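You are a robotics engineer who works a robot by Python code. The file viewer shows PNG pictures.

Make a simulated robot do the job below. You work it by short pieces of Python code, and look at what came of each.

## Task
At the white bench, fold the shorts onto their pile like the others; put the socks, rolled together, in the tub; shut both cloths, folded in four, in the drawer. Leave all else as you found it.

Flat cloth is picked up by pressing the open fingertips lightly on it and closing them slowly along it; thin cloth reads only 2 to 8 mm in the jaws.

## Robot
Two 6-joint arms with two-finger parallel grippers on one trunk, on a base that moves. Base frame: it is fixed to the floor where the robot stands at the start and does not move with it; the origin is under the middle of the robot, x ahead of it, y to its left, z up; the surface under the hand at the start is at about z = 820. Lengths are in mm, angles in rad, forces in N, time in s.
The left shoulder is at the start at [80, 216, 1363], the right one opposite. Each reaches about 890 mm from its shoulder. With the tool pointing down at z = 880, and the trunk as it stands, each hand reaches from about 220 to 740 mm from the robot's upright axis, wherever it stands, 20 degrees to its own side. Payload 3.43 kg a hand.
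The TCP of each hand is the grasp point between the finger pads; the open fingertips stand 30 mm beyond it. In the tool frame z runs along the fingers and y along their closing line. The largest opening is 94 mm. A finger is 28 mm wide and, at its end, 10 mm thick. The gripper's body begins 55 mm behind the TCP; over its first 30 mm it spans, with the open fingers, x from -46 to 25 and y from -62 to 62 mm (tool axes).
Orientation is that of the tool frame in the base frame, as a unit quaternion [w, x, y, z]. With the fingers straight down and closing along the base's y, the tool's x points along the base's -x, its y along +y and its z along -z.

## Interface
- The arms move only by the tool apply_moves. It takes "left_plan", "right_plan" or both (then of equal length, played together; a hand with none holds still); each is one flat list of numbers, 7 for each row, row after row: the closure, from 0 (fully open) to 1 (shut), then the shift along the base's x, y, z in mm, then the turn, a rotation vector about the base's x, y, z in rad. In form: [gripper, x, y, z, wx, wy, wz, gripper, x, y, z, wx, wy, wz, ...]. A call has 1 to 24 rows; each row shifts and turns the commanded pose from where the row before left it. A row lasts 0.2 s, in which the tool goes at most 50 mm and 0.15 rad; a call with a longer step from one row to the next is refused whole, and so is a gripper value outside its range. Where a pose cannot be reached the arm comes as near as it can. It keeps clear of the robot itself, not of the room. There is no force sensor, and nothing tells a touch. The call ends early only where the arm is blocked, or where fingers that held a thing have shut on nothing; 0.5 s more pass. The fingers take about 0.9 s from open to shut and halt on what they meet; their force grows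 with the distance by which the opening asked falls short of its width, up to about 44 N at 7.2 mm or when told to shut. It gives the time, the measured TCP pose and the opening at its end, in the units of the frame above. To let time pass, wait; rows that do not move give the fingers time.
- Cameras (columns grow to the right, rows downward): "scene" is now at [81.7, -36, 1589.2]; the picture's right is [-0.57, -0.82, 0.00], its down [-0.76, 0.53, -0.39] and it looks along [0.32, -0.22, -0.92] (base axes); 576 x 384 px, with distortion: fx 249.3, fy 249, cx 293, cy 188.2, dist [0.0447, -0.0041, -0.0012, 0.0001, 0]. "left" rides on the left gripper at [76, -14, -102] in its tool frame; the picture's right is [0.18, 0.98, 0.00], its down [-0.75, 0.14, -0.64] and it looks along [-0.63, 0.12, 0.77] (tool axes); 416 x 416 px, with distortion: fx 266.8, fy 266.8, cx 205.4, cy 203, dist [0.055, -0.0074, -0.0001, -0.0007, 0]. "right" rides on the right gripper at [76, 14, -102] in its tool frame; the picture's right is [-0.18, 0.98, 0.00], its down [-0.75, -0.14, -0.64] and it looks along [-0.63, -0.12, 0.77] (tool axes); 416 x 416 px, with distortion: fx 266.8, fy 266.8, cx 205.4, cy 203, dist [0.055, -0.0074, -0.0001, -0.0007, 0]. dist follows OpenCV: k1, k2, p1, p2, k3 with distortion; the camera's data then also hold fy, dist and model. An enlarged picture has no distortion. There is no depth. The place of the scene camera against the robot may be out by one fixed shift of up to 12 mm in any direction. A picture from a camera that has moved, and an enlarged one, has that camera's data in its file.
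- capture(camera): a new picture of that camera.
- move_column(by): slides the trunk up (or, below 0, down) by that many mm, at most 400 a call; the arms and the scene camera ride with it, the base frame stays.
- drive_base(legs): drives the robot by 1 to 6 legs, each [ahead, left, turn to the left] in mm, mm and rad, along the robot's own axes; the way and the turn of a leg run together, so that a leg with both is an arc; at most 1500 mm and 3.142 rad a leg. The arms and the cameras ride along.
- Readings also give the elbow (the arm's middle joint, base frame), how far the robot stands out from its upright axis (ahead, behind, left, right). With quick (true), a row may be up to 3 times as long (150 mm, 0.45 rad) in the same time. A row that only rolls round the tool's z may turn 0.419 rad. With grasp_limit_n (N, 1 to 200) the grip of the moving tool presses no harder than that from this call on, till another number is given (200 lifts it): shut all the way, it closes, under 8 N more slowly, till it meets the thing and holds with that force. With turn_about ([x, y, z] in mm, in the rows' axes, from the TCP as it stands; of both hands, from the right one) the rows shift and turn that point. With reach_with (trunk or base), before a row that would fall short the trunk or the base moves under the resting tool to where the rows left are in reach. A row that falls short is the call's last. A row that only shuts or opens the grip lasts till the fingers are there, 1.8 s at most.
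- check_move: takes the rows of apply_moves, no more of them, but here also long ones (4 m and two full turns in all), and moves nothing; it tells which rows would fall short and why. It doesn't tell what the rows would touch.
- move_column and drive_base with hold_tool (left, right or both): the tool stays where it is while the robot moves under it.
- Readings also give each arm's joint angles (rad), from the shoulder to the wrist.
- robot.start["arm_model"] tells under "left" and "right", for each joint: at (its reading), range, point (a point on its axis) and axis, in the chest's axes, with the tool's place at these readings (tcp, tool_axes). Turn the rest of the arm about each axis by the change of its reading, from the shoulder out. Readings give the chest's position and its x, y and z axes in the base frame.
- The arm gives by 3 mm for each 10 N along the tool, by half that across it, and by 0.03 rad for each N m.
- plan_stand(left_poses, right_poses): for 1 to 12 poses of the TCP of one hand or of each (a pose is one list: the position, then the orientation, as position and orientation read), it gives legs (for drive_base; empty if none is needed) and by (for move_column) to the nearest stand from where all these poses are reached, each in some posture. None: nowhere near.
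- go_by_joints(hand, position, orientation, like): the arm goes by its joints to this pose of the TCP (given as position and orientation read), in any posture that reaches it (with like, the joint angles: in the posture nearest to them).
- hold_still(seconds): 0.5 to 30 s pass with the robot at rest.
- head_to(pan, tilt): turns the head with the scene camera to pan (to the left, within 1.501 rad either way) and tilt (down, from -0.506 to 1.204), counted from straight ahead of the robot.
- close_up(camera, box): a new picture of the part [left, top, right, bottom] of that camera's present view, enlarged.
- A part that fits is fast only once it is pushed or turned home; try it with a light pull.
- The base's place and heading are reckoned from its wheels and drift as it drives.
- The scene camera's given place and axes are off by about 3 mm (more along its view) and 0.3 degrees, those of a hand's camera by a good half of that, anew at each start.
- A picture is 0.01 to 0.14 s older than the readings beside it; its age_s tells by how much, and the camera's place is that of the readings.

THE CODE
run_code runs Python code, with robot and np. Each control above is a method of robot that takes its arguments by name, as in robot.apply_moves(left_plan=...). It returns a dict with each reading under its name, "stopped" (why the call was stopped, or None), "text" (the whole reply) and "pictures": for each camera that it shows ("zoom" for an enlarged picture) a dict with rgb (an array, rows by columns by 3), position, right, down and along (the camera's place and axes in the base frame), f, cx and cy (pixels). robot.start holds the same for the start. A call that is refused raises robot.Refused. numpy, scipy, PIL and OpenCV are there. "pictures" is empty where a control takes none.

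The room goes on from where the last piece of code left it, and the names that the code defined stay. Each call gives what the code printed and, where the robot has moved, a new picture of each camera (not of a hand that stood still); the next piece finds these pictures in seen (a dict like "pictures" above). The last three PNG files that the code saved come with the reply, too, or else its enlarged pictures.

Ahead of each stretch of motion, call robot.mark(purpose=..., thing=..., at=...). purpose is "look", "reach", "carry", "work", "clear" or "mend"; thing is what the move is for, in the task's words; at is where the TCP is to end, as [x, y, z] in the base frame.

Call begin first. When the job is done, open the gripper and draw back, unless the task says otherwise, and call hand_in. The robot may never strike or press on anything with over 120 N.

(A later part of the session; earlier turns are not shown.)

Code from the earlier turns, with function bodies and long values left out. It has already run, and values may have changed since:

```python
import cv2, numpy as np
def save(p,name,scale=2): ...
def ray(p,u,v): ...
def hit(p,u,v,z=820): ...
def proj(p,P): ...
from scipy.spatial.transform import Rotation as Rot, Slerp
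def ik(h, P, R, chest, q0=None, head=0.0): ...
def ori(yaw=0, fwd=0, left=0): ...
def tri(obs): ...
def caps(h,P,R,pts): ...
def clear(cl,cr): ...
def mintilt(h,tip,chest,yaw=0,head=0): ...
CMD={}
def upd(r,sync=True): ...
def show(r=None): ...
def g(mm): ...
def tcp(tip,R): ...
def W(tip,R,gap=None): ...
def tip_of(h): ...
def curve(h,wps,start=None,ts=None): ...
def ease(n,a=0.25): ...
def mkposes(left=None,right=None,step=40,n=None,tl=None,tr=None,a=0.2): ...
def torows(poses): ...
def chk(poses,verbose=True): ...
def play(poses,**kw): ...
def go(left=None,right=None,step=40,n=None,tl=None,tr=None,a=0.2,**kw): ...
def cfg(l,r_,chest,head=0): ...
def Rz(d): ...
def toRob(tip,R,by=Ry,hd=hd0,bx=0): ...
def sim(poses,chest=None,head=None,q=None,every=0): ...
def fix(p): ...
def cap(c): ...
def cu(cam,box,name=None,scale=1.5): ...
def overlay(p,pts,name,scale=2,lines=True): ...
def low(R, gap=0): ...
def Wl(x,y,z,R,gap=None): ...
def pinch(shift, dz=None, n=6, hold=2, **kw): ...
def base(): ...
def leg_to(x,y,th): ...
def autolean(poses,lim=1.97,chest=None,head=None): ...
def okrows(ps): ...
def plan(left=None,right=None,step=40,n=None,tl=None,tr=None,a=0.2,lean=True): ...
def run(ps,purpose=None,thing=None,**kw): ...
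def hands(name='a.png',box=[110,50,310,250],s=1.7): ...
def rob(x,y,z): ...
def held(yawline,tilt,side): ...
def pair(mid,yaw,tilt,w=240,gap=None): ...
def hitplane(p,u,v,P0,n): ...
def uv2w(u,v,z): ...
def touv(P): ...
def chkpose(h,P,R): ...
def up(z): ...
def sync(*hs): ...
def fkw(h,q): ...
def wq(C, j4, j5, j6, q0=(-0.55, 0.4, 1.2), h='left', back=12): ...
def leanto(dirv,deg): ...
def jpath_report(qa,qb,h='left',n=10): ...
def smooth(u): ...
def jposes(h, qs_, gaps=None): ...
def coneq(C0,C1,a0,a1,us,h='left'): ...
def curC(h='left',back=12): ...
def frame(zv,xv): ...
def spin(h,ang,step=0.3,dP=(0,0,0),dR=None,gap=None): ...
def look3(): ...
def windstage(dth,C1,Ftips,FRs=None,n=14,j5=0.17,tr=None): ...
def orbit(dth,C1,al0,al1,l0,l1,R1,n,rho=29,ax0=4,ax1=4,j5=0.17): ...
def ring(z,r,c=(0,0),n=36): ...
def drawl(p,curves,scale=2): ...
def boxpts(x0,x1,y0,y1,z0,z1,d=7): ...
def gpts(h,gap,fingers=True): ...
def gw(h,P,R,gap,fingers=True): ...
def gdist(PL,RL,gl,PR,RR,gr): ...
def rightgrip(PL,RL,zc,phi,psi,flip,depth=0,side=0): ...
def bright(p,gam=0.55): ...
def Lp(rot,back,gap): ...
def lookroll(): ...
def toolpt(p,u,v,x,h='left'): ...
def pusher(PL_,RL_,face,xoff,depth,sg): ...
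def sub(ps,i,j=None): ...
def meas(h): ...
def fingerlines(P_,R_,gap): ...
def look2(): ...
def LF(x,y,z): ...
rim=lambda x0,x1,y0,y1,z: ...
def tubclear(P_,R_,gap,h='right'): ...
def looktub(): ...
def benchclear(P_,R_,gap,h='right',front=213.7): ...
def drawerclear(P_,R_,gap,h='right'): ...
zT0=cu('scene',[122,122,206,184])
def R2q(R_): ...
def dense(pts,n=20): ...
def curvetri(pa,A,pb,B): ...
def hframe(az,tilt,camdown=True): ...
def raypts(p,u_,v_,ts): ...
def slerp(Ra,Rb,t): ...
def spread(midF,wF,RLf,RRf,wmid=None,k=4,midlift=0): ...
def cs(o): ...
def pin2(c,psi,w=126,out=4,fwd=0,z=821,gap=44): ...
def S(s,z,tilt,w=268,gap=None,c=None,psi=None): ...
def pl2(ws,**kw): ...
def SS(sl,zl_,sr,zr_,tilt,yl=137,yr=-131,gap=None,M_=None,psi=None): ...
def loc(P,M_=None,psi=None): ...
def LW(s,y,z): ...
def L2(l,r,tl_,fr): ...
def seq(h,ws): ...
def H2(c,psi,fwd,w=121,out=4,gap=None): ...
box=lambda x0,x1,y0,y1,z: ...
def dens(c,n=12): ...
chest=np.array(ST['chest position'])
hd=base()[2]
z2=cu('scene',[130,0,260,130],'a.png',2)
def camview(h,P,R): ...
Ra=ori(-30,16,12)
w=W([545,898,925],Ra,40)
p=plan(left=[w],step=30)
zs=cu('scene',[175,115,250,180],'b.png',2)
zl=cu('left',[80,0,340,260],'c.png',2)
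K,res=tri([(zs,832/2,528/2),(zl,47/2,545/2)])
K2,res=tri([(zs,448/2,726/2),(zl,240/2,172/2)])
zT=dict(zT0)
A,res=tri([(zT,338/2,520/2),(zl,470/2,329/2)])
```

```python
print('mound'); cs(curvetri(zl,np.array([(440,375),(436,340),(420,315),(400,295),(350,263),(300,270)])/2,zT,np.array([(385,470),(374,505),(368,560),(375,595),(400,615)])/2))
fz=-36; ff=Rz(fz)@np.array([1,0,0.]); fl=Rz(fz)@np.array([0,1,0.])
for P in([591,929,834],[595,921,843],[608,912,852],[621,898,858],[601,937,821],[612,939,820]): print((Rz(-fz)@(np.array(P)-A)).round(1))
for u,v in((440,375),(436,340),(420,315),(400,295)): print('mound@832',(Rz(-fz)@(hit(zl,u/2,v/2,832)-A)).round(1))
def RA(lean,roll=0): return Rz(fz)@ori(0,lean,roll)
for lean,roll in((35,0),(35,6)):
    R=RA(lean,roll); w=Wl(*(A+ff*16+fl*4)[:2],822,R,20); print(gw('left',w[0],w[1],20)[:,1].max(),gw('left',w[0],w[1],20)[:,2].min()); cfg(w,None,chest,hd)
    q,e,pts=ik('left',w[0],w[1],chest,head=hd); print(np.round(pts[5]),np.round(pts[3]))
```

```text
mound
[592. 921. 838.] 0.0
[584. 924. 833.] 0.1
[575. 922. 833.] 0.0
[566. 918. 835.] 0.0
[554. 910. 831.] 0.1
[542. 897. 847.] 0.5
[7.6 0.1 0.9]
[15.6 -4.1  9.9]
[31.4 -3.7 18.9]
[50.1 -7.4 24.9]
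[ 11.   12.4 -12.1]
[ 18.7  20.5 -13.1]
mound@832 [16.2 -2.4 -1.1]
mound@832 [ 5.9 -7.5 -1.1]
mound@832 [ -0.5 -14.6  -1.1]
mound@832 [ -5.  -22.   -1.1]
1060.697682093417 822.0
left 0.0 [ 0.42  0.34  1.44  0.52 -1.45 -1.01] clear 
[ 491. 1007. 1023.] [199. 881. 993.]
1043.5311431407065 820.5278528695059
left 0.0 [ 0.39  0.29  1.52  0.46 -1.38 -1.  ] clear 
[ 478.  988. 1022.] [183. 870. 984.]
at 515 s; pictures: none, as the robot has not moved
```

```python
def RA(inpl,outpl): return Rz(fz)@Rot.from_rotvec([np.radians(outpl),0,0]).as_matrix()@ori(0,inpl)
def FA(al,lat,z): P=A+ff*al+fl*lat; return np.array([P[0],P[1],z])
for inpl,outpl in((0,15),(10,18),(15,22),(20,25)):
    R=RA(inpl,outpl)
    for al in(-24,5):
        w=W(FA(al,4,831),R,18); G=gw('left',w[0],w[1],18); q,e,pts=ik('left',w[0],w[1],chest,head=hd)
        print(inpl,outpl,al,R[:,2].round(2),'maxy',round(G[:,1].max()),'minz',round(G[:,2].min(),1),'wrist',np.round(pts[5]),'elbow',np.round(pts[3]),e)
```

```text
0 15 -24 [ 0.15  0.21 -0.97] maxy 996 minz 826.1 wrist [ 532.  902. 1058.] elbow [222. 848. 999.] 3.192585486922955e-11
0 15 5 [ 0.15  0.21 -0.97] maxy 979 minz 826.1 wrist [ 555.  885. 1058.] elbow [ 242.  843. 1010.] 4.3669695858615306e-12
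10 18 -24 [ 0.32  0.14 -0.94] maxy 1003 minz 822.8 wrist [ 493.  917. 1051.] elbow [188. 848. 984.] 2.138157561563183e-13
10 18 5 [ 0.32  0.14 -0.94] maxy 985 minz 822.8 wrist [ 516.  900. 1051.] elbow [207. 845. 991.] 5.568035923886194e-10
15 22 -24 [ 0.42  0.14 -0.9 ] maxy 1005 minz 820.5 wrist [ 469.  918. 1041.] elbow [165. 845. 975.] 2.9090734409674645e-13
15 22 5 [ 0.42  0.14 -0.9 ] maxy 988 minz 820.5 wrist [ 492.  901. 1041.] elbow [183. 843. 981.] 3.1221472744954245e-13
20 25 -24 [ 0.51  0.12 -0.85] maxy 1010 minz 818.6 wrist [ 448.  923. 1031.] elbow [145. 842. 969.] 2.4916664687549257e-13
20 25 5 [ 0.51  0.12 -0.85] maxy 993 minz 818.6 wrist [ 471.  905. 1031.] elbow [163. 841. 974.] 9.397392318318803e-14
at 515 s; pictures: none, as the robot has not moved
```

```python
z2=cu('scene',[212,143,242,170],'a.png',2)
zl2=cu('left',[85,120,175,210],'b.png',2)
print(zl2['position'],z2['position'])
```

```text
[ 436.2  898.4 1035.3] [  61.48913064  593.46177873 1550.        ]
at 515 s; pictures: a.png, b.png
```

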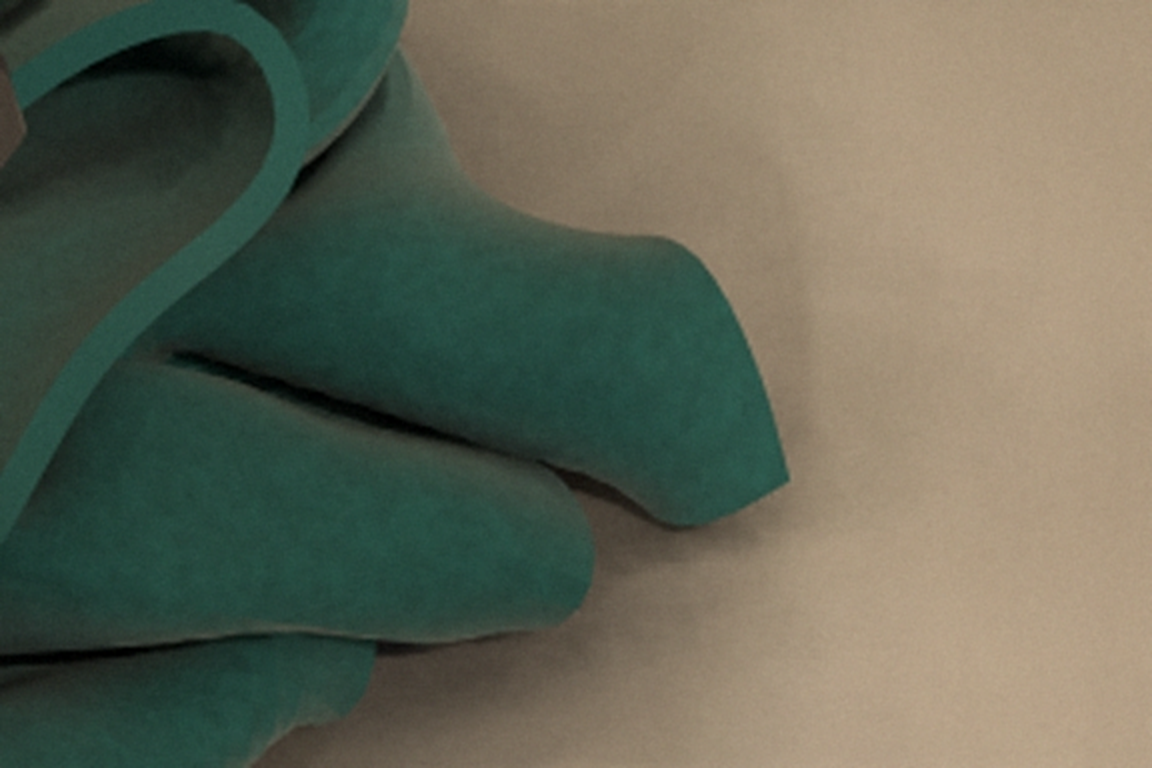

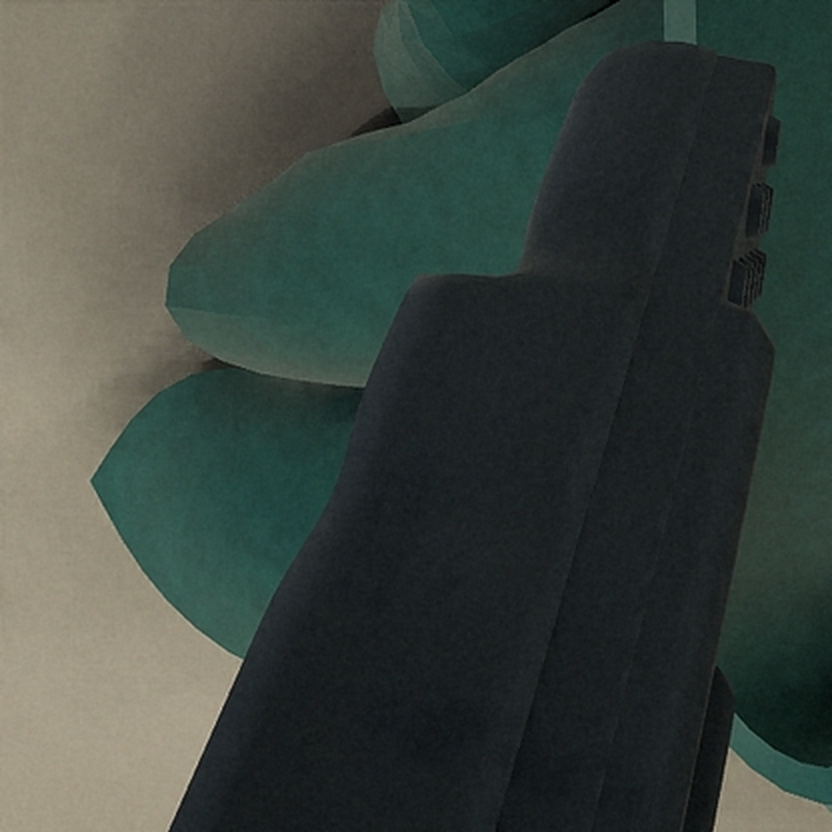

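```python
K,res=tri([(z2,790/2,482/2),(zl2,91/2,482/2)]); print(K.round(1),res)
print('edge1'); cs(curvetri(zl2,np.array([(115,527),(145,575),(190,622),(240,657)])/2,z2,np.array([(790,482),(768,400),(745,335),(720,285),(690,248),(660,236)])/2))
print('edge2'); cs(curvetri(zl2,np.array([(125,435),(160,395),(195,374),(235,368)])/2,z2,np.array([(790,482),(745,505),(700,526),(665,523),(610,485),(545,462)])/2))
print('neighbour',tri([(z2,595/2,550/2),(zl2,166/2,300/2)]))
for z in(825,835,845): print(z,[hit(z2,u/2,v/2,z).round() for u,v in((670,238),(560,225),(470,185),(400,48),(550,460),(400,425))])
```

```text
[598.7 792.6 822.9] [0.4903354491530819, 0.49033544915282906]
edge1
[602. 793. 828.] 0.1
[605. 794. 833.] 0.0
[610. 796. 838.] 0.1
[615. 799. 840.] 0.1
edge2
[599. 797. 819.] 0.0
[589. 807. 828.] 0.0
[601. 805. 811.] 0.0
[597. 811. 818.] 0.0
neighbour (array([581.87799155, 814.09007415, 828.03046369]), [2.0236729807115745, 2.023672980711465])
825 [array([636., 811., 825.]), array([638., 825., 825.]), array([645., 838., 825.]), array([667., 850., 825.]), array([601., 822., 825.]), array([606., 842., 825.])]
835 [array([628., 808., 835.]), array([630., 822., 835.]), array([637., 834., 835.]), array([659., 846., 835.]), array([593., 819., 835.]), array([599., 839., 835.])]
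845 [array([620., 805., 845.]), array([622., 819., 845.]), array([629., 831., 845.]), array([651., 843., 845.]), array([586., 816., 845.]), array([591., 835., 845.])]
at 515 s; pictures: none, as the robot has not moved
```

```python
cK=K+Rz(25)@np.array([19,5,0.]); RK=ori(-65)
p=plan(left=[W([585,835,915],ori(-50,9,5),48),W([cK[0],cK[1]+1,868],ori(-64,2),50),W([cK[0],cK[1],822],RK,50)],tl=[0.42,0.78,1],step=26)
print(max(gw('left',a[0],a[1],48)[:,1].max() for a in p['left']))
run(p,'reach','teal cloth corner')
zs=cu('scene',[195,125,255,175],'b.png',2)
zl=cu('left',[80,0,340,260],'c.png',2)
```

```text
942.0200562863287
rows 13 worst ik err 0 min clearance 311 lowest elbow 962
check: 13 rows; every row is in reach
t 518.1 stopped None base [-27.9, 602.0, -0.014] chest z 1320.9
  left [612.8 804.6 852.3] tip [613.  804.6 822.3] err [-1.  -0.6  0.3] rot err 0.006 gap 49.6 q [-0.    0.61  0.    1.11 -0.   -1.72 -1.11]
  right [ 430.7  391.2 1024.9] tip [446.6 391.  999.5] err [-0.5 -0.6  0.1] rot err 0.0 gap 48.1 q [-0.04  0.07  0.    2.46 -0.02 -1.96 -1.55]
at 518 s; pictures: scene, left, b.png, c.png
```

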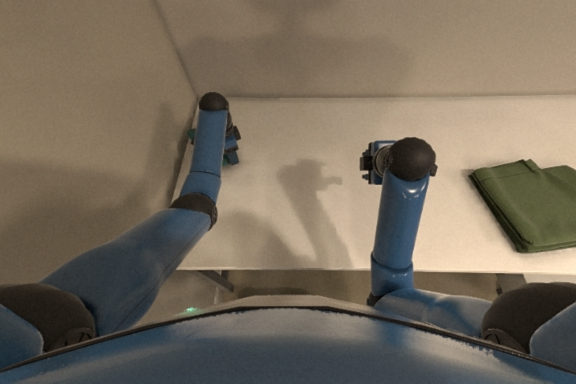

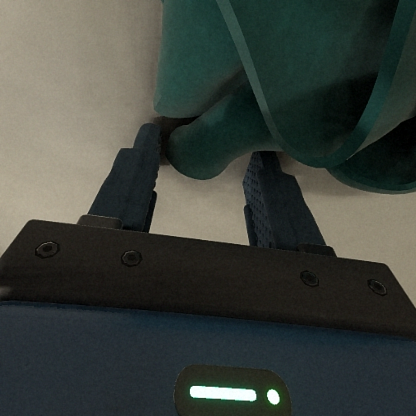

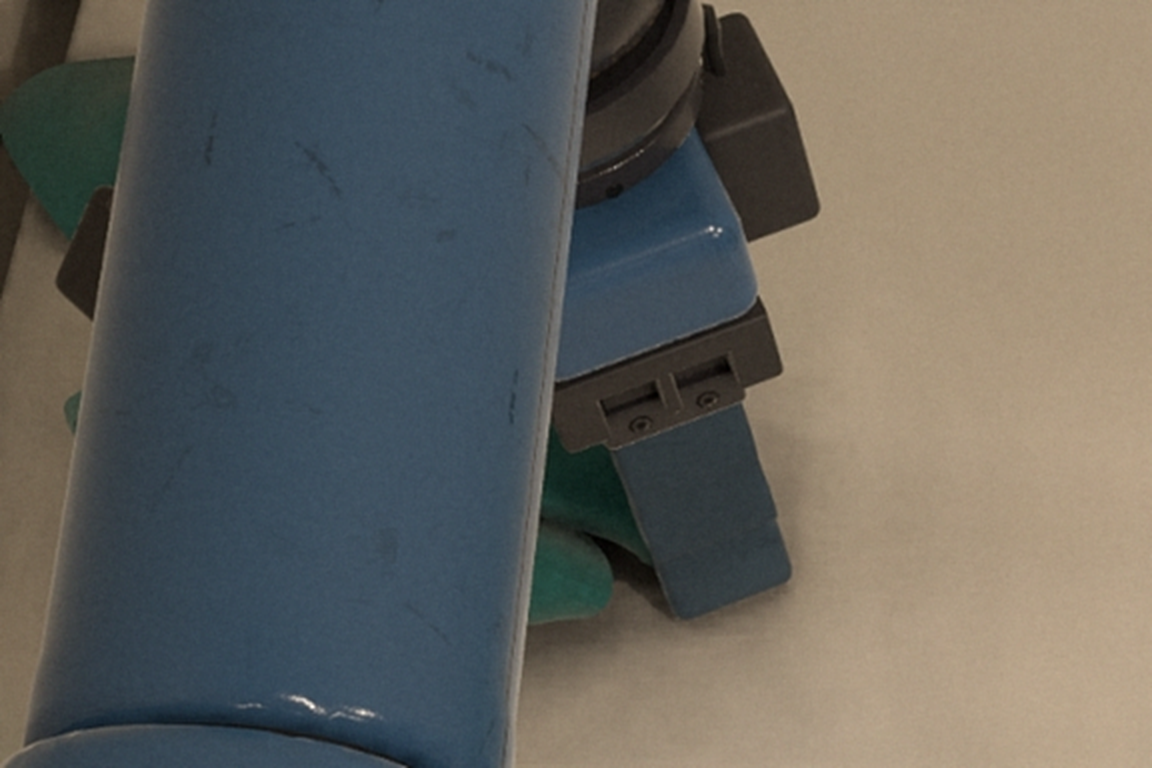

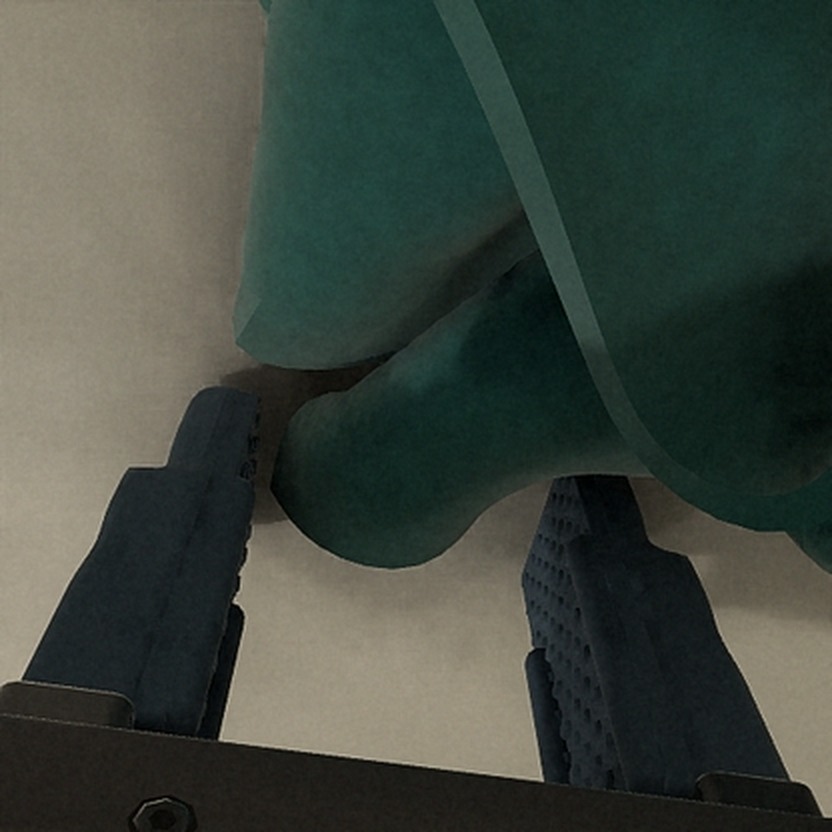

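```python
pinch({'left':Rz(25)@np.array([4,0,0.])},n=6,hold=3); show()
zl=cu('left',[110,30,310,230],'c.png',2)
```

```text
t 522.2 stopped None base [-27.9, 602.0, -0.014] chest z 1320.9
  left [616.4 806.4 852.1] tip [616.5 806.4 822.1] err [-1.1 -0.5  0.1] rot err 0.003 gap 3.8 q [-0.    0.62  0.    1.09 -0.   -1.71 -1.11]
  right [ 430.6  391.2 1024.9] tip [446.5 391.  999.5] err [-0.6 -0.6  0.1] rot err 0.0 gap 48.1 q [-0.04  0.07  0.    2.46 -0.02 -1.96 -1.55]
at 522 s; pictures: scene, left, c.png
```

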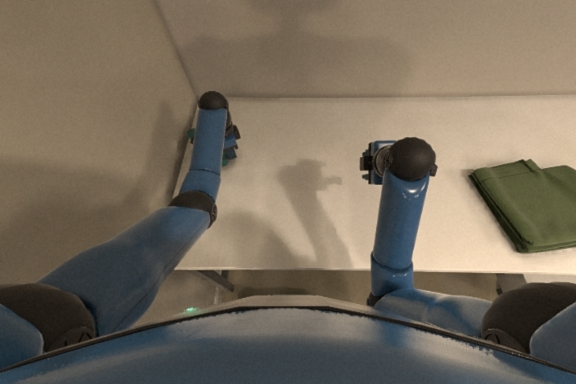

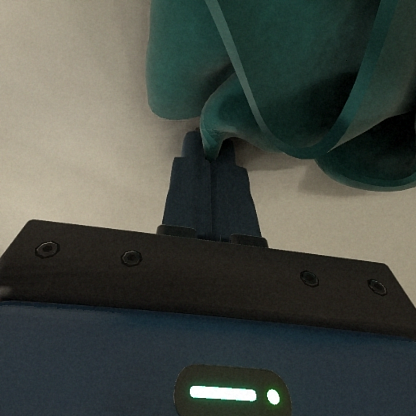

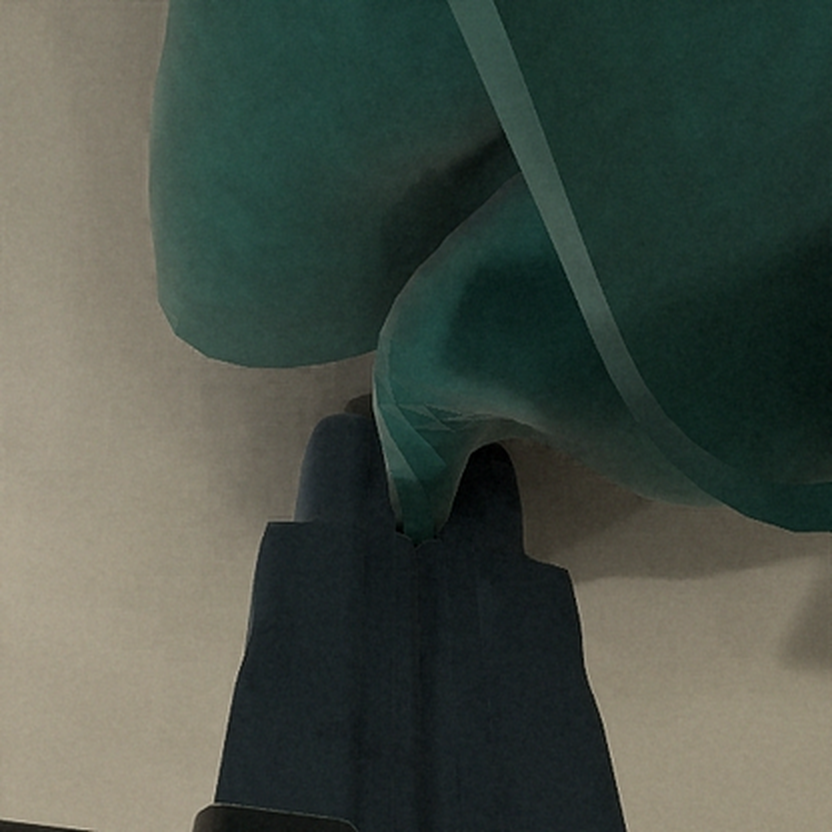

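```python
RH=hframe(-55,30)
wl=[W([612,795,890],ori(-66,6,-4)),W([600,745,1030],slerp(ori(-68,25,-8),RH,0.35)),W([590,690,1150],slerp(ori(-68,25,-8),RH,0.8)),W([590,655,1222],RH)]
RRr=hframe(84,15)
wr=[W([520,400,990],slerp(CMD['right'][1],RRr,0.45),52),W([592,440,975],RRr,56)]
p=plan(left=wl,right=wr,step=30)
sim(p,every=3); chk(p)
print(max(gw('left',a[0],a[1],4)[:,1].max() for a in p['left']), min(gw('right',a[0],a[1],56)[:,2].min() for a in p['right']))
```

```text
0 [0.0, 0.0] 311 [-0.    0.63  1.09  0.   -1.72 -1.12] [-0.03  0.07  2.45 -0.   -1.97 -1.55]
3 [0.0, 0.0] 311 [ 0.    0.57  1.36  0.06 -1.84 -1.12] [ 0.09  0.13  2.35  0.24 -1.96 -1.51]
6 [0.0, 0.0] 311 [ 0.03  0.51  1.69  0.25 -1.9  -1.04] [ 0.22  0.24  2.14  0.56 -1.96 -1.44]
9 [0.0, 0.0] 311 [ 0.05  0.48  1.92  0.43 -1.87 -0.9 ] [ 0.29  0.35  1.88  0.83 -1.93 -1.4 ]
12 [0.0, 0.0] 296 [ 0.06  0.55  2.01  0.66 -1.9  -0.66] [ 0.32  0.44  1.59  1.05 -1.87 -1.41]
15 [0.0, 0.0] 295 [ 0.04  0.64  2.04  0.8  -1.86 -0.43] [ 0.31  0.53  1.26  1.25 -1.82 -1.47]
18 [0.0, 0.0] 302 [ 0.02  0.68  2.04  0.83 -1.83 -0.35] [ 0.31  0.58  1.1   1.33 -1.81 -1.52]
rows 19 worst ik err 0 min clearance 292 lowest elbow 962
check: 19 rows; every row is in reach
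904.4694786223849 906.1196375684444
at 522 s; pictures: scene
```

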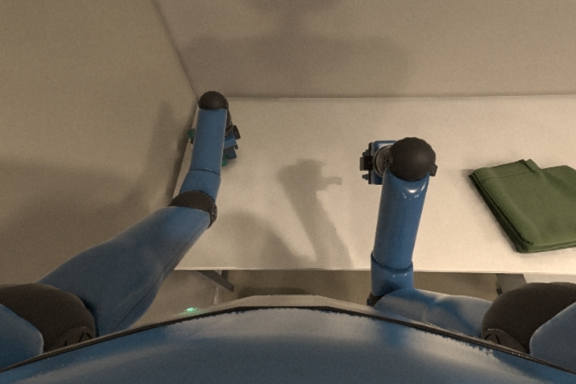

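```python
robot.mark(purpose='carry',thing='teal cloth, lifted by a corner',at=[round(float(x)) for x in p['left'][-1][0]])
run(p)
r=robot.hold_still(seconds=1.5); upd(r,False)
zs=cu('scene',[200,30,380,190],'a.png',2)
pr_=cap('right'); save(pr_,'b.png',2); pl_=cap('left'); save(pl_,'c.png',2)
```

```text
rows 19 worst ik err 0 min clearance 292 lowest elbow 962
check: 19 rows; every row is in reach
t 526.6 stopped None base [-27.9, 602.0, -0.014] chest z 1320.9
  left [ 574.6  675.8 1237.1] tip [ 589.4  654.5 1222.1] err [-0.5 -0.5  0.1] rot err 0.005 gap 3.4 q [ 0.03  0.68  0.    2.05  0.84 -1.84 -0.35]
  right [588.5 411.1 982.9] tip [591.6 439.9 975.2] err [-0.5 -0.1  0.1] rot err 0.004 gap 54.2 q [ 0.3   0.58  0.    1.11  1.33 -1.8  -1.52]
at 529 s; pictures: scene, right, left, a.png, b.png, c.png
```

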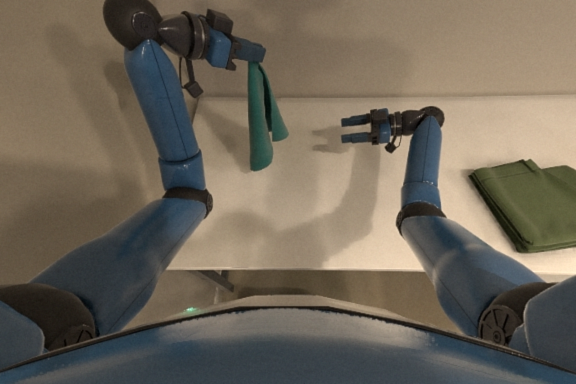

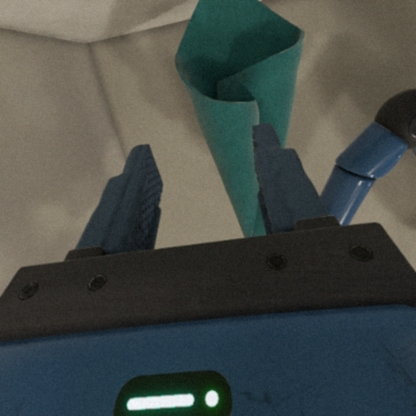

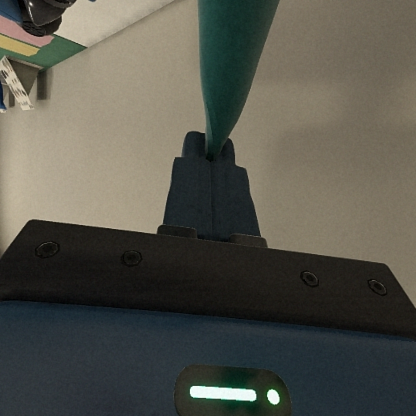

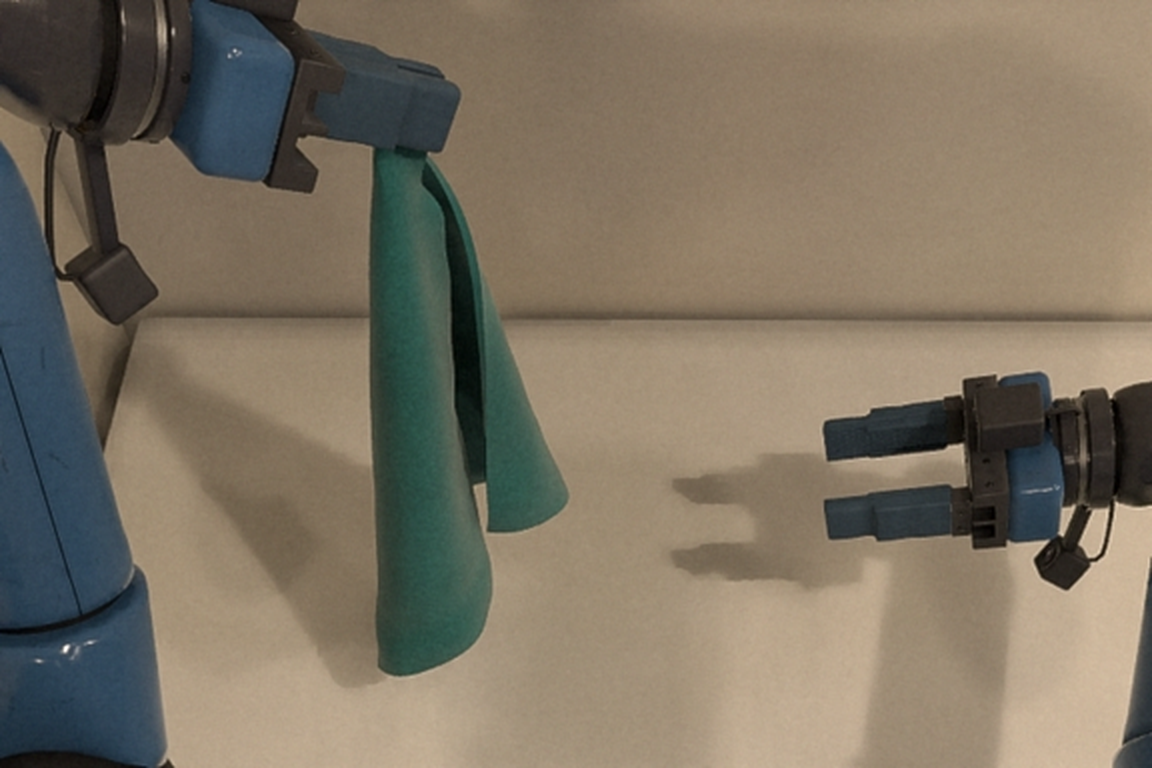

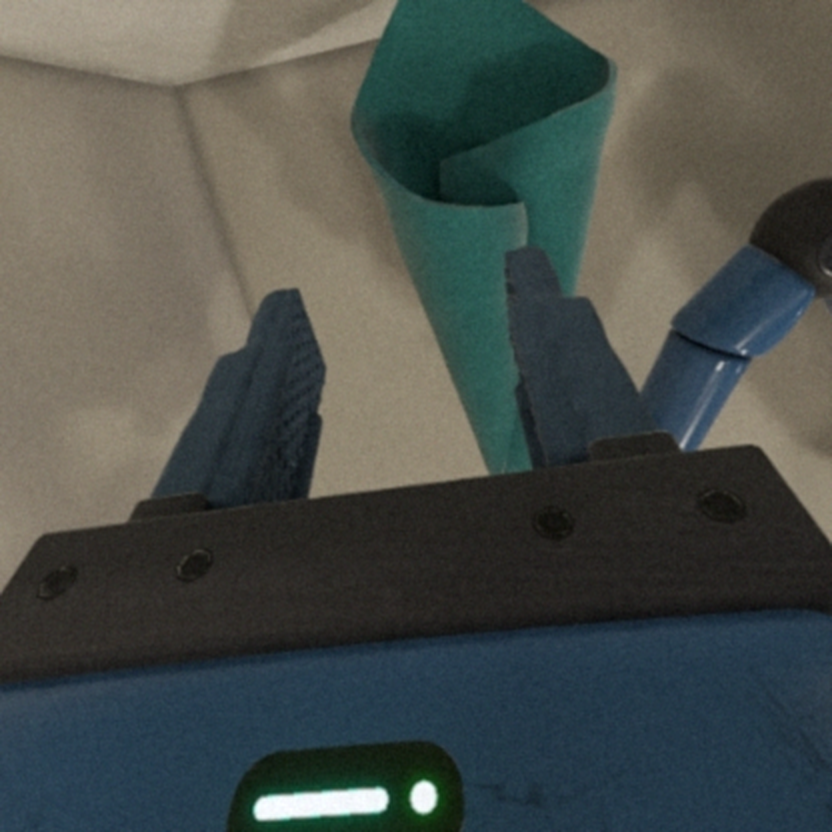

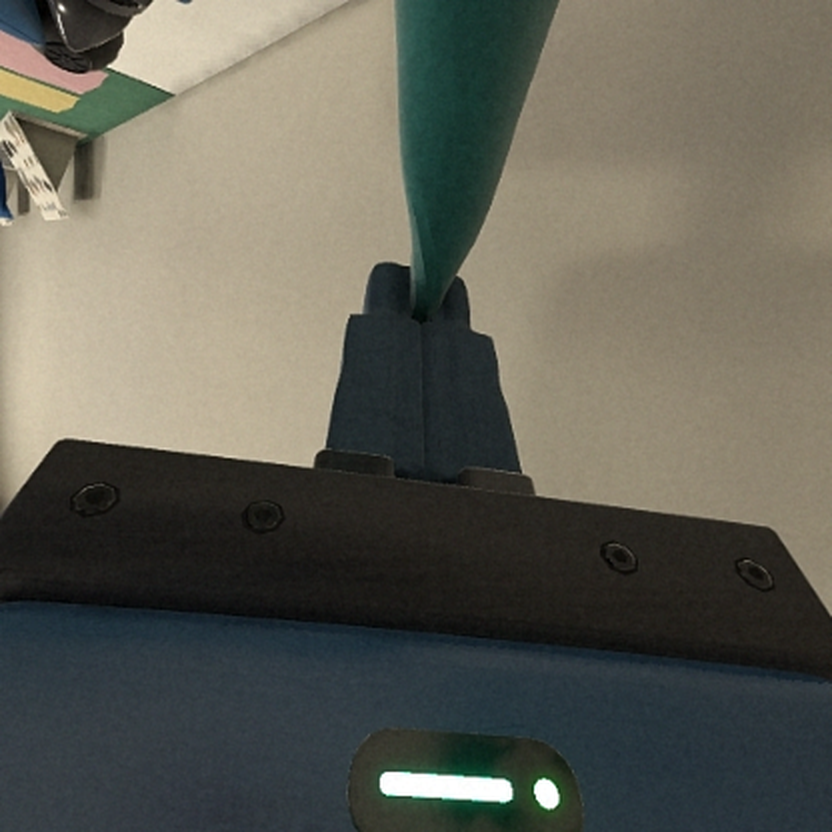

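```python
zs=cu('scene',[235,100,305,180],'a.png',2)
zr=cu('right',[160,0,320,160],'b.png',2)
```

```text
at 530 s; pictures: a.png, b.png
```

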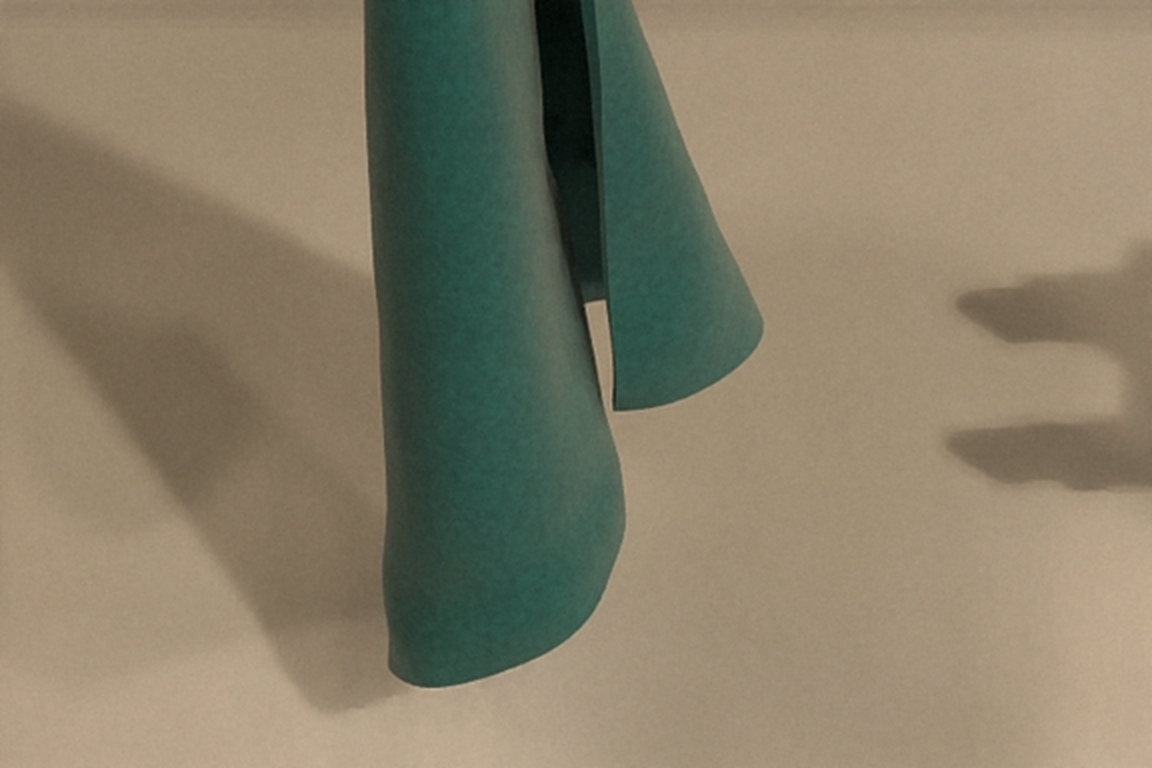

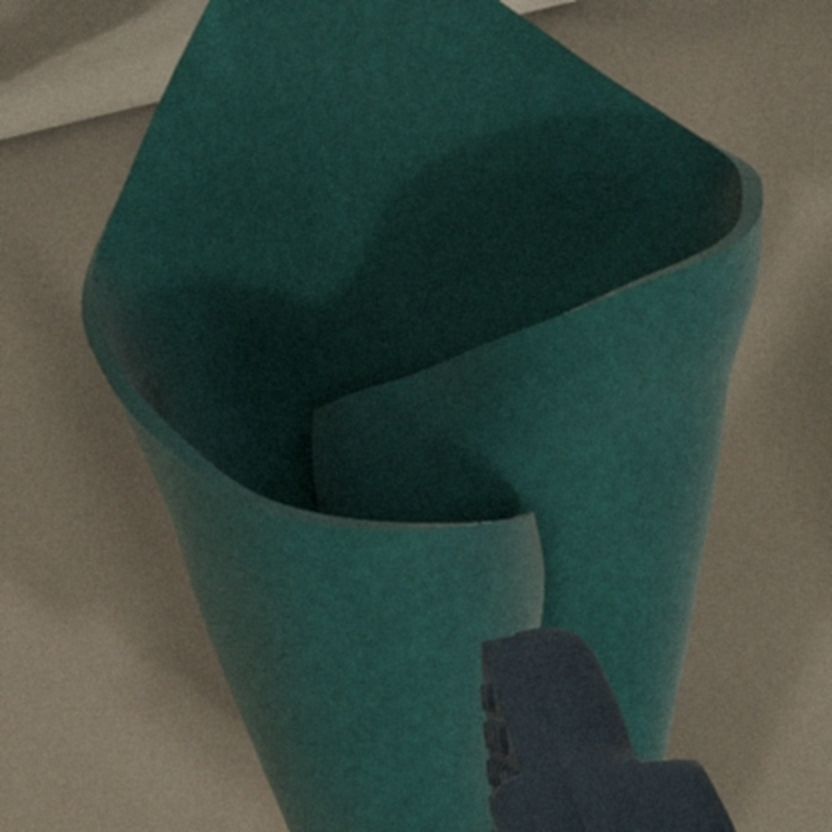

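```python
E,res=tri([(zs,615/2,410/2),(zr,534/2,513/2)]); print(E.round(1),res,np.linalg.norm(E-tip_of('left')))
cs(curvetri(zs,np.array([(640,409),(670,403),(700,392),(730,375),(755,350),(763,325)])/2,zr,np.array([(534,513),(490,521),(420,523),(350,520),(290,509),(240,487),(180,447),(130,400),(95,345),(86,300)])/2))
print('near lobe'); cs(curvetri(zs,np.array([(430,686),(500,670),(570,635),(610,570),(625,510)])/2,zr,np.array([(315,410),(420,372),(560,315),(700,258),(745,220),(755,190),(730,155),(620,75)])/2))
print('side edge'); cs(curvetri(zr,np.array([(541,550),(544,590),(541,625)])/2,zs,np.array([(615,410),(612,330),(606,250),(600,150),(595,60)])/2))
```

```text
[551.4 640.7 970.2] [0.7974482916128964, 0.7974482916126701] 255.15466344247048
[552. 633. 970.] 0.5
[554. 624. 969.] 0.0
[559. 614. 968.] 0.0
[567. 605. 966.] 0.0
[579. 597. 964.] 0.1
[634. 595. 915.] 0.1
near lobe
[496. 704. 903.] 1.9
[500. 681. 905.] 1.4
[518. 660. 895.] 0.0
[521. 645. 927.] 0.1
[542. 640. 931.] 0.0
side edge
[551. 640. 979.] 0.1
[551. 640. 988.] 0.3
[553. 640. 996.] 0.3
at 530 s; pictures: none, as the robot has not moved
```

```python
wl=[W([595,630,1395],hframe(0,22))]
RRr=hframe(38,-14)
wr=[W([540,480,985],hframe(62,2),56),W([480,560,995],RRr,56)]
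p=plan(left=wl,right=wr,step=22)
sim(p,every=3); chk(p)
print(min(gw('right',a[0],a[1],56)[:,2].min() for a in p['right']))
q,e,pts=ik('right',*p['right'][-1][:2],chest,head=hd); print(np.round(pts[3]),np.round(pts[5]))
```

```text
0 [0.0, 0.0] 302 [ 0.02  0.69  2.05  0.82 -1.83 -0.34] [ 0.31  0.57  1.12  1.33 -1.8  -1.51]
3 [0.0, 0.0] 311 [-0.03  0.71  2.12  0.68 -1.84 -0.23] [ 0.31  0.42  1.32  1.4  -1.7  -1.43]
6 [0.0, 0.0] 309 [-0.13  0.77  2.2   0.43 -1.89 -0.1 ] [ 0.3   0.22  1.55  1.47 -1.5  -1.37]
9 [0.0, 0.0] 248 [-0.25  0.84  2.22  0.14 -1.94 -0.03] [ 0.24  0.03  1.73  1.53 -1.26 -1.39]
12 [0.0, 0.0] 177 [-0.38  0.93  2.19 -0.19 -1.96 -0.01] [ 0.11 -0.14  1.84  1.64 -0.96 -1.52]
15 [0.0, 0.0] 133 [-0.49  1.01  2.11 -0.46 -1.94  0.01] [-0.09 -0.26  1.89  1.88 -0.64 -1.79]
17 [0.0, 0.0] 128 [-0.51  1.03  2.09 -0.52 -1.93  0.01] [-0.14 -0.28  1.89  1.97 -0.57 -1.89]
rows 18 worst ik err 0 min clearance 128 lowest elbow 957
check: 18 rows; every row is in reach
855.3817411713495
[-16. 379. 963.] [300. 420. 938.]
at 530 s; pictures: scene
```

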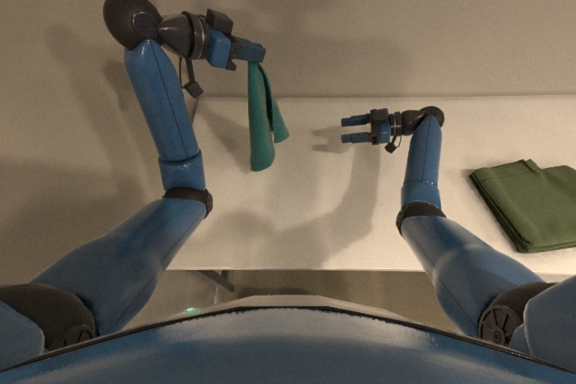

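```python
p=plan(left=[W([600,680,1360],hframe(-25,22))],step=22)
robot.mark(purpose='carry',thing='teal cloth, raised for the other hand',at=[round(float(x)) for x in p['left'][-1][0]])
run(p)
r=robot.hold_still(seconds=1.5); upd(r,False)
zs=cu('scene',[190,40,330,170],'a.png',2)
pr_=cap('right'); save(pr_,'b.png',2)
```

```text
rows 10 worst ik err 0 min clearance 305 lowest elbow 1038
check: 10 rows; every row is in reach
t 532.4 stopped None base [-27.9, 602.0, -0.014] chest z 1320.9
  left [ 573.8  691.7 1372.2] tip [ 599.   679.9 1361. ] err [-1.  -0.1  1. ] rot err 0.004 gap 3.1 q [-0.11  0.92  0.    2.21  0.31 -1.95 -0.  ]
  right [588.4 411.  982.9] tip [591.5 439.8 975.2] err [-0.6 -0.2  0.1] rot err 0.004 gap 54.2 q [ 0.3   0.58  0.    1.11  1.33 -1.8  -1.52]
at 534 s; pictures: scene, left, a.png, b.png
```

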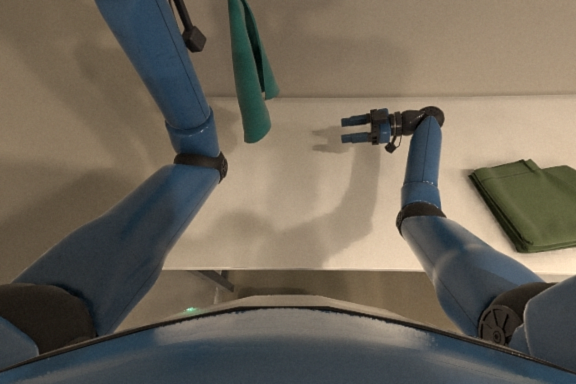

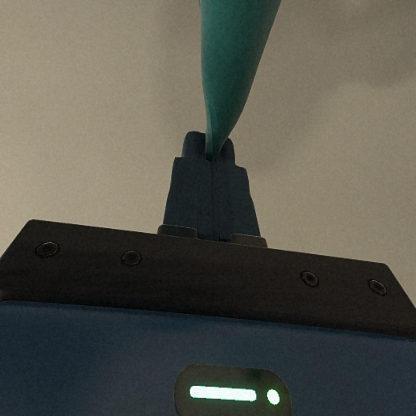

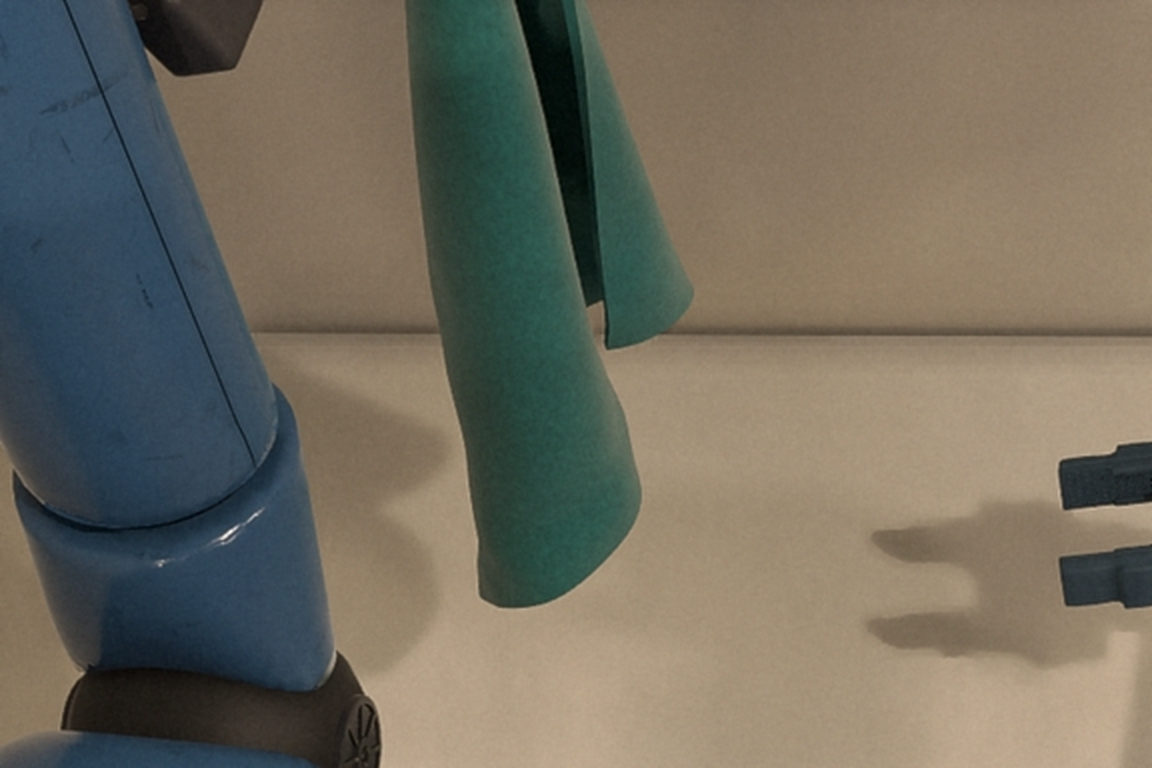

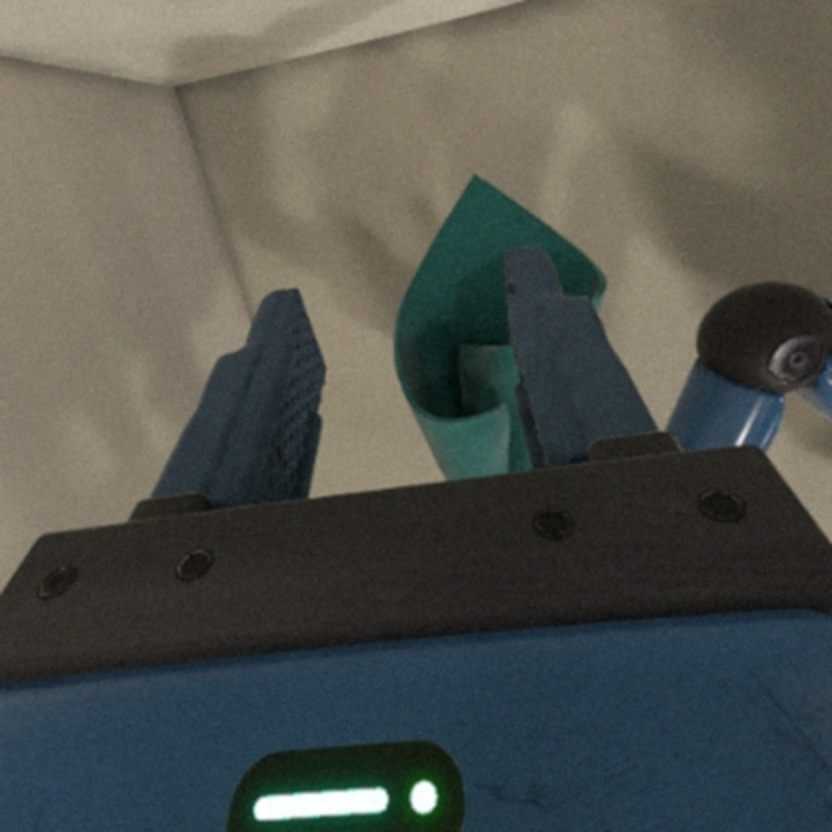

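```python
zr0=cu('right',[180,70,330,220],'b.png',2)
o,r=ray(pr_,475/2,177/2)
for y in(690,710,730,750): X=o+r*(y-o[1])/r[1]; print(X.round(),round(np.linalg.norm(X-tip_of('left'))),(proj(zs,X)*2).round())
print('E',tri([(zs,607/2,348/2),(pr_,505/2,402/2)]))
print('near lobe'); cs(curvetri(pr_,np.array([(520,208),(560,238),(595,267),(606,285)])/2,zs,np.array([(479,560),(480,595),(510,607),(560,594),(610,550),(640,505)])/2))
print('far lobe'); cs(curvetri(pr_,np.array([(396,345),(403,385),(425,413),(460,419),(490,411)])/2,zs,np.array([(607,348),(650,338),(680,318),(692,292)])/2))
```

```text
[582. 690. 955.] 405 [[566. 577.]]
[583. 710. 956.] 405 [[527. 575.]]
[584. 730. 957.] 406 [[488. 572.]]
[585. 750. 958.] 408 [[449. 570.]]
E (array([ 577.05121012,  654.15532282, 1106.94464515]), [0.4362497055932683, 0.43624970559314435])
near lobe
[554. 728. 984.] 0.1
[ 530.  686. 1003.] 0.0
[ 504.  713. 1032.] 0.0
[ 502.  678. 1037.] 0.1
far lobe
[ 648.  645. 1051.] 0.0
[ 643.  623. 1073.] 0.2
[ 630.  619. 1093.] 0.6
[ 607.  622. 1101.] 0.1
[ 588.  634. 1104.] 0.2
at 534 s; pictures: b.png
```

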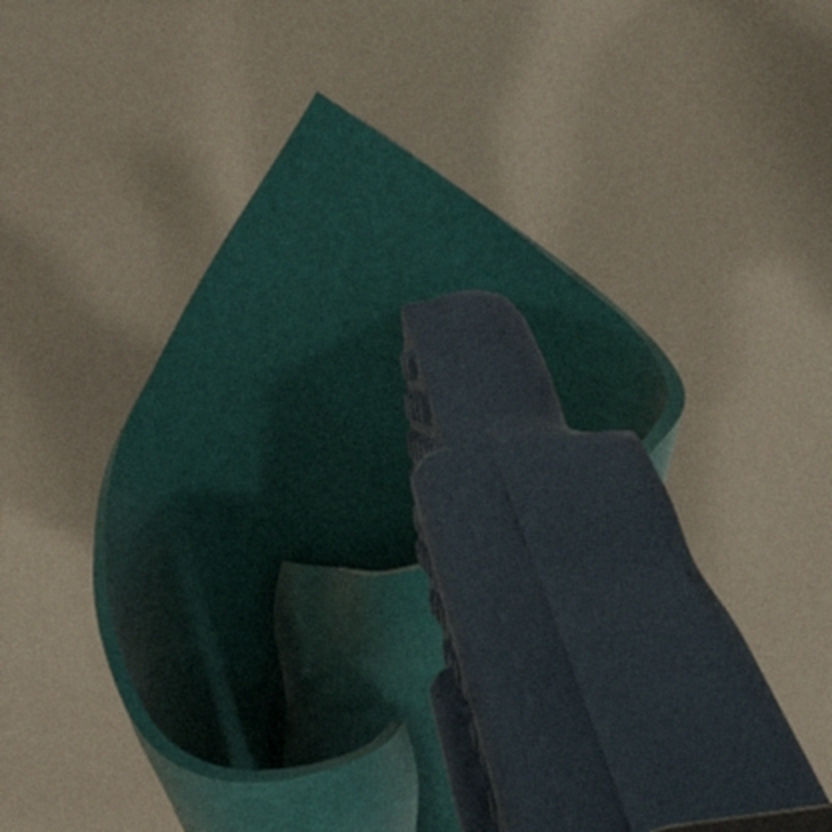

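```python
RRr=hframe(45,-10)
p=plan(left=[W([602,575,1378],hframe(5,24))],right=[W([540,465,975],hframe(66,3),56),W([512,532,972],RRr,56)],step=20)
print(min(gw('right',a[0],a[1],56)[:,2].min() for a in p['right']))
sim(p,every=3)
run(p,'reach','teal cloth, bottom corner')
r=robot.hold_still(seconds=1.5); upd(r,False)
zs=cu('scene',[210,40,380,200],'a.png',2)
pr_=cap('right'); save(pr_,'b.png',2)
```

```text
841.7962852600215
0 [0.0, 0.0] 309 [-0.12  0.92  2.21  0.29 -1.94 -0.  ] [ 0.31  0.57  1.12  1.33 -1.8  -1.51]
3 [0.0, 0.0] 304 [-0.22  0.93  2.2   0.12 -1.95  0.  ] [ 0.32  0.42  1.31  1.4  -1.72 -1.44]
6 [0.0, 0.0] 278 [-0.35  0.95  2.17 -0.13 -1.95  0.01] [ 0.32  0.23  1.51  1.48 -1.56 -1.4 ]
9 [0.0, 0.0] 226 [-0.47  0.98  2.1  -0.36 -1.92  0.03] [ 0.28  0.07  1.64  1.55 -1.35 -1.43]
12 [0.0, 0.0] 181 [-0.58  1.01  2.01 -0.57 -1.88  0.07] [ 0.18 -0.07  1.73  1.64 -1.09 -1.53]
15 [0.0, 0.0] 161 [-0.64  1.03  1.93 -0.7  -1.85  0.13] [ 0.06 -0.14  1.75  1.76 -0.87 -1.67]
16 [0.0, 0.0] 160 [-0.65  1.04  1.92 -0.71 -1.85  0.13] [ 0.05 -0.15  1.75  1.77 -0.85 -1.68]
rows 17 worst ik err 0 min clearance 160 lowest elbow 957
rows 17 worst ik err 0 min clearance 160 lowest elbow 957
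check: 17 rows; every row is in reach
t 537.8 stopped None base [-27.9, 602.0, -0.014] chest z 1320.9
  left [ 573.8  571.6 1390.6] tip [ 601.1  573.9 1378.4] err [-0.9 -1.   0.4] rot err 0.004 gap 3.1 q [-0.65  1.04  0.    1.93 -0.71 -1.86  0.13]
  right [490.4 510.1 967.1] tip [511.4 530.9 972.3] err [-0.7 -1.   0.3] rot err 0.007 gap 54.2 q [ 0.04 -0.15  0.    1.76  1.77 -0.85 -1.67]
at 539 s; pictures: scene, right, left, a.png, b.png
```

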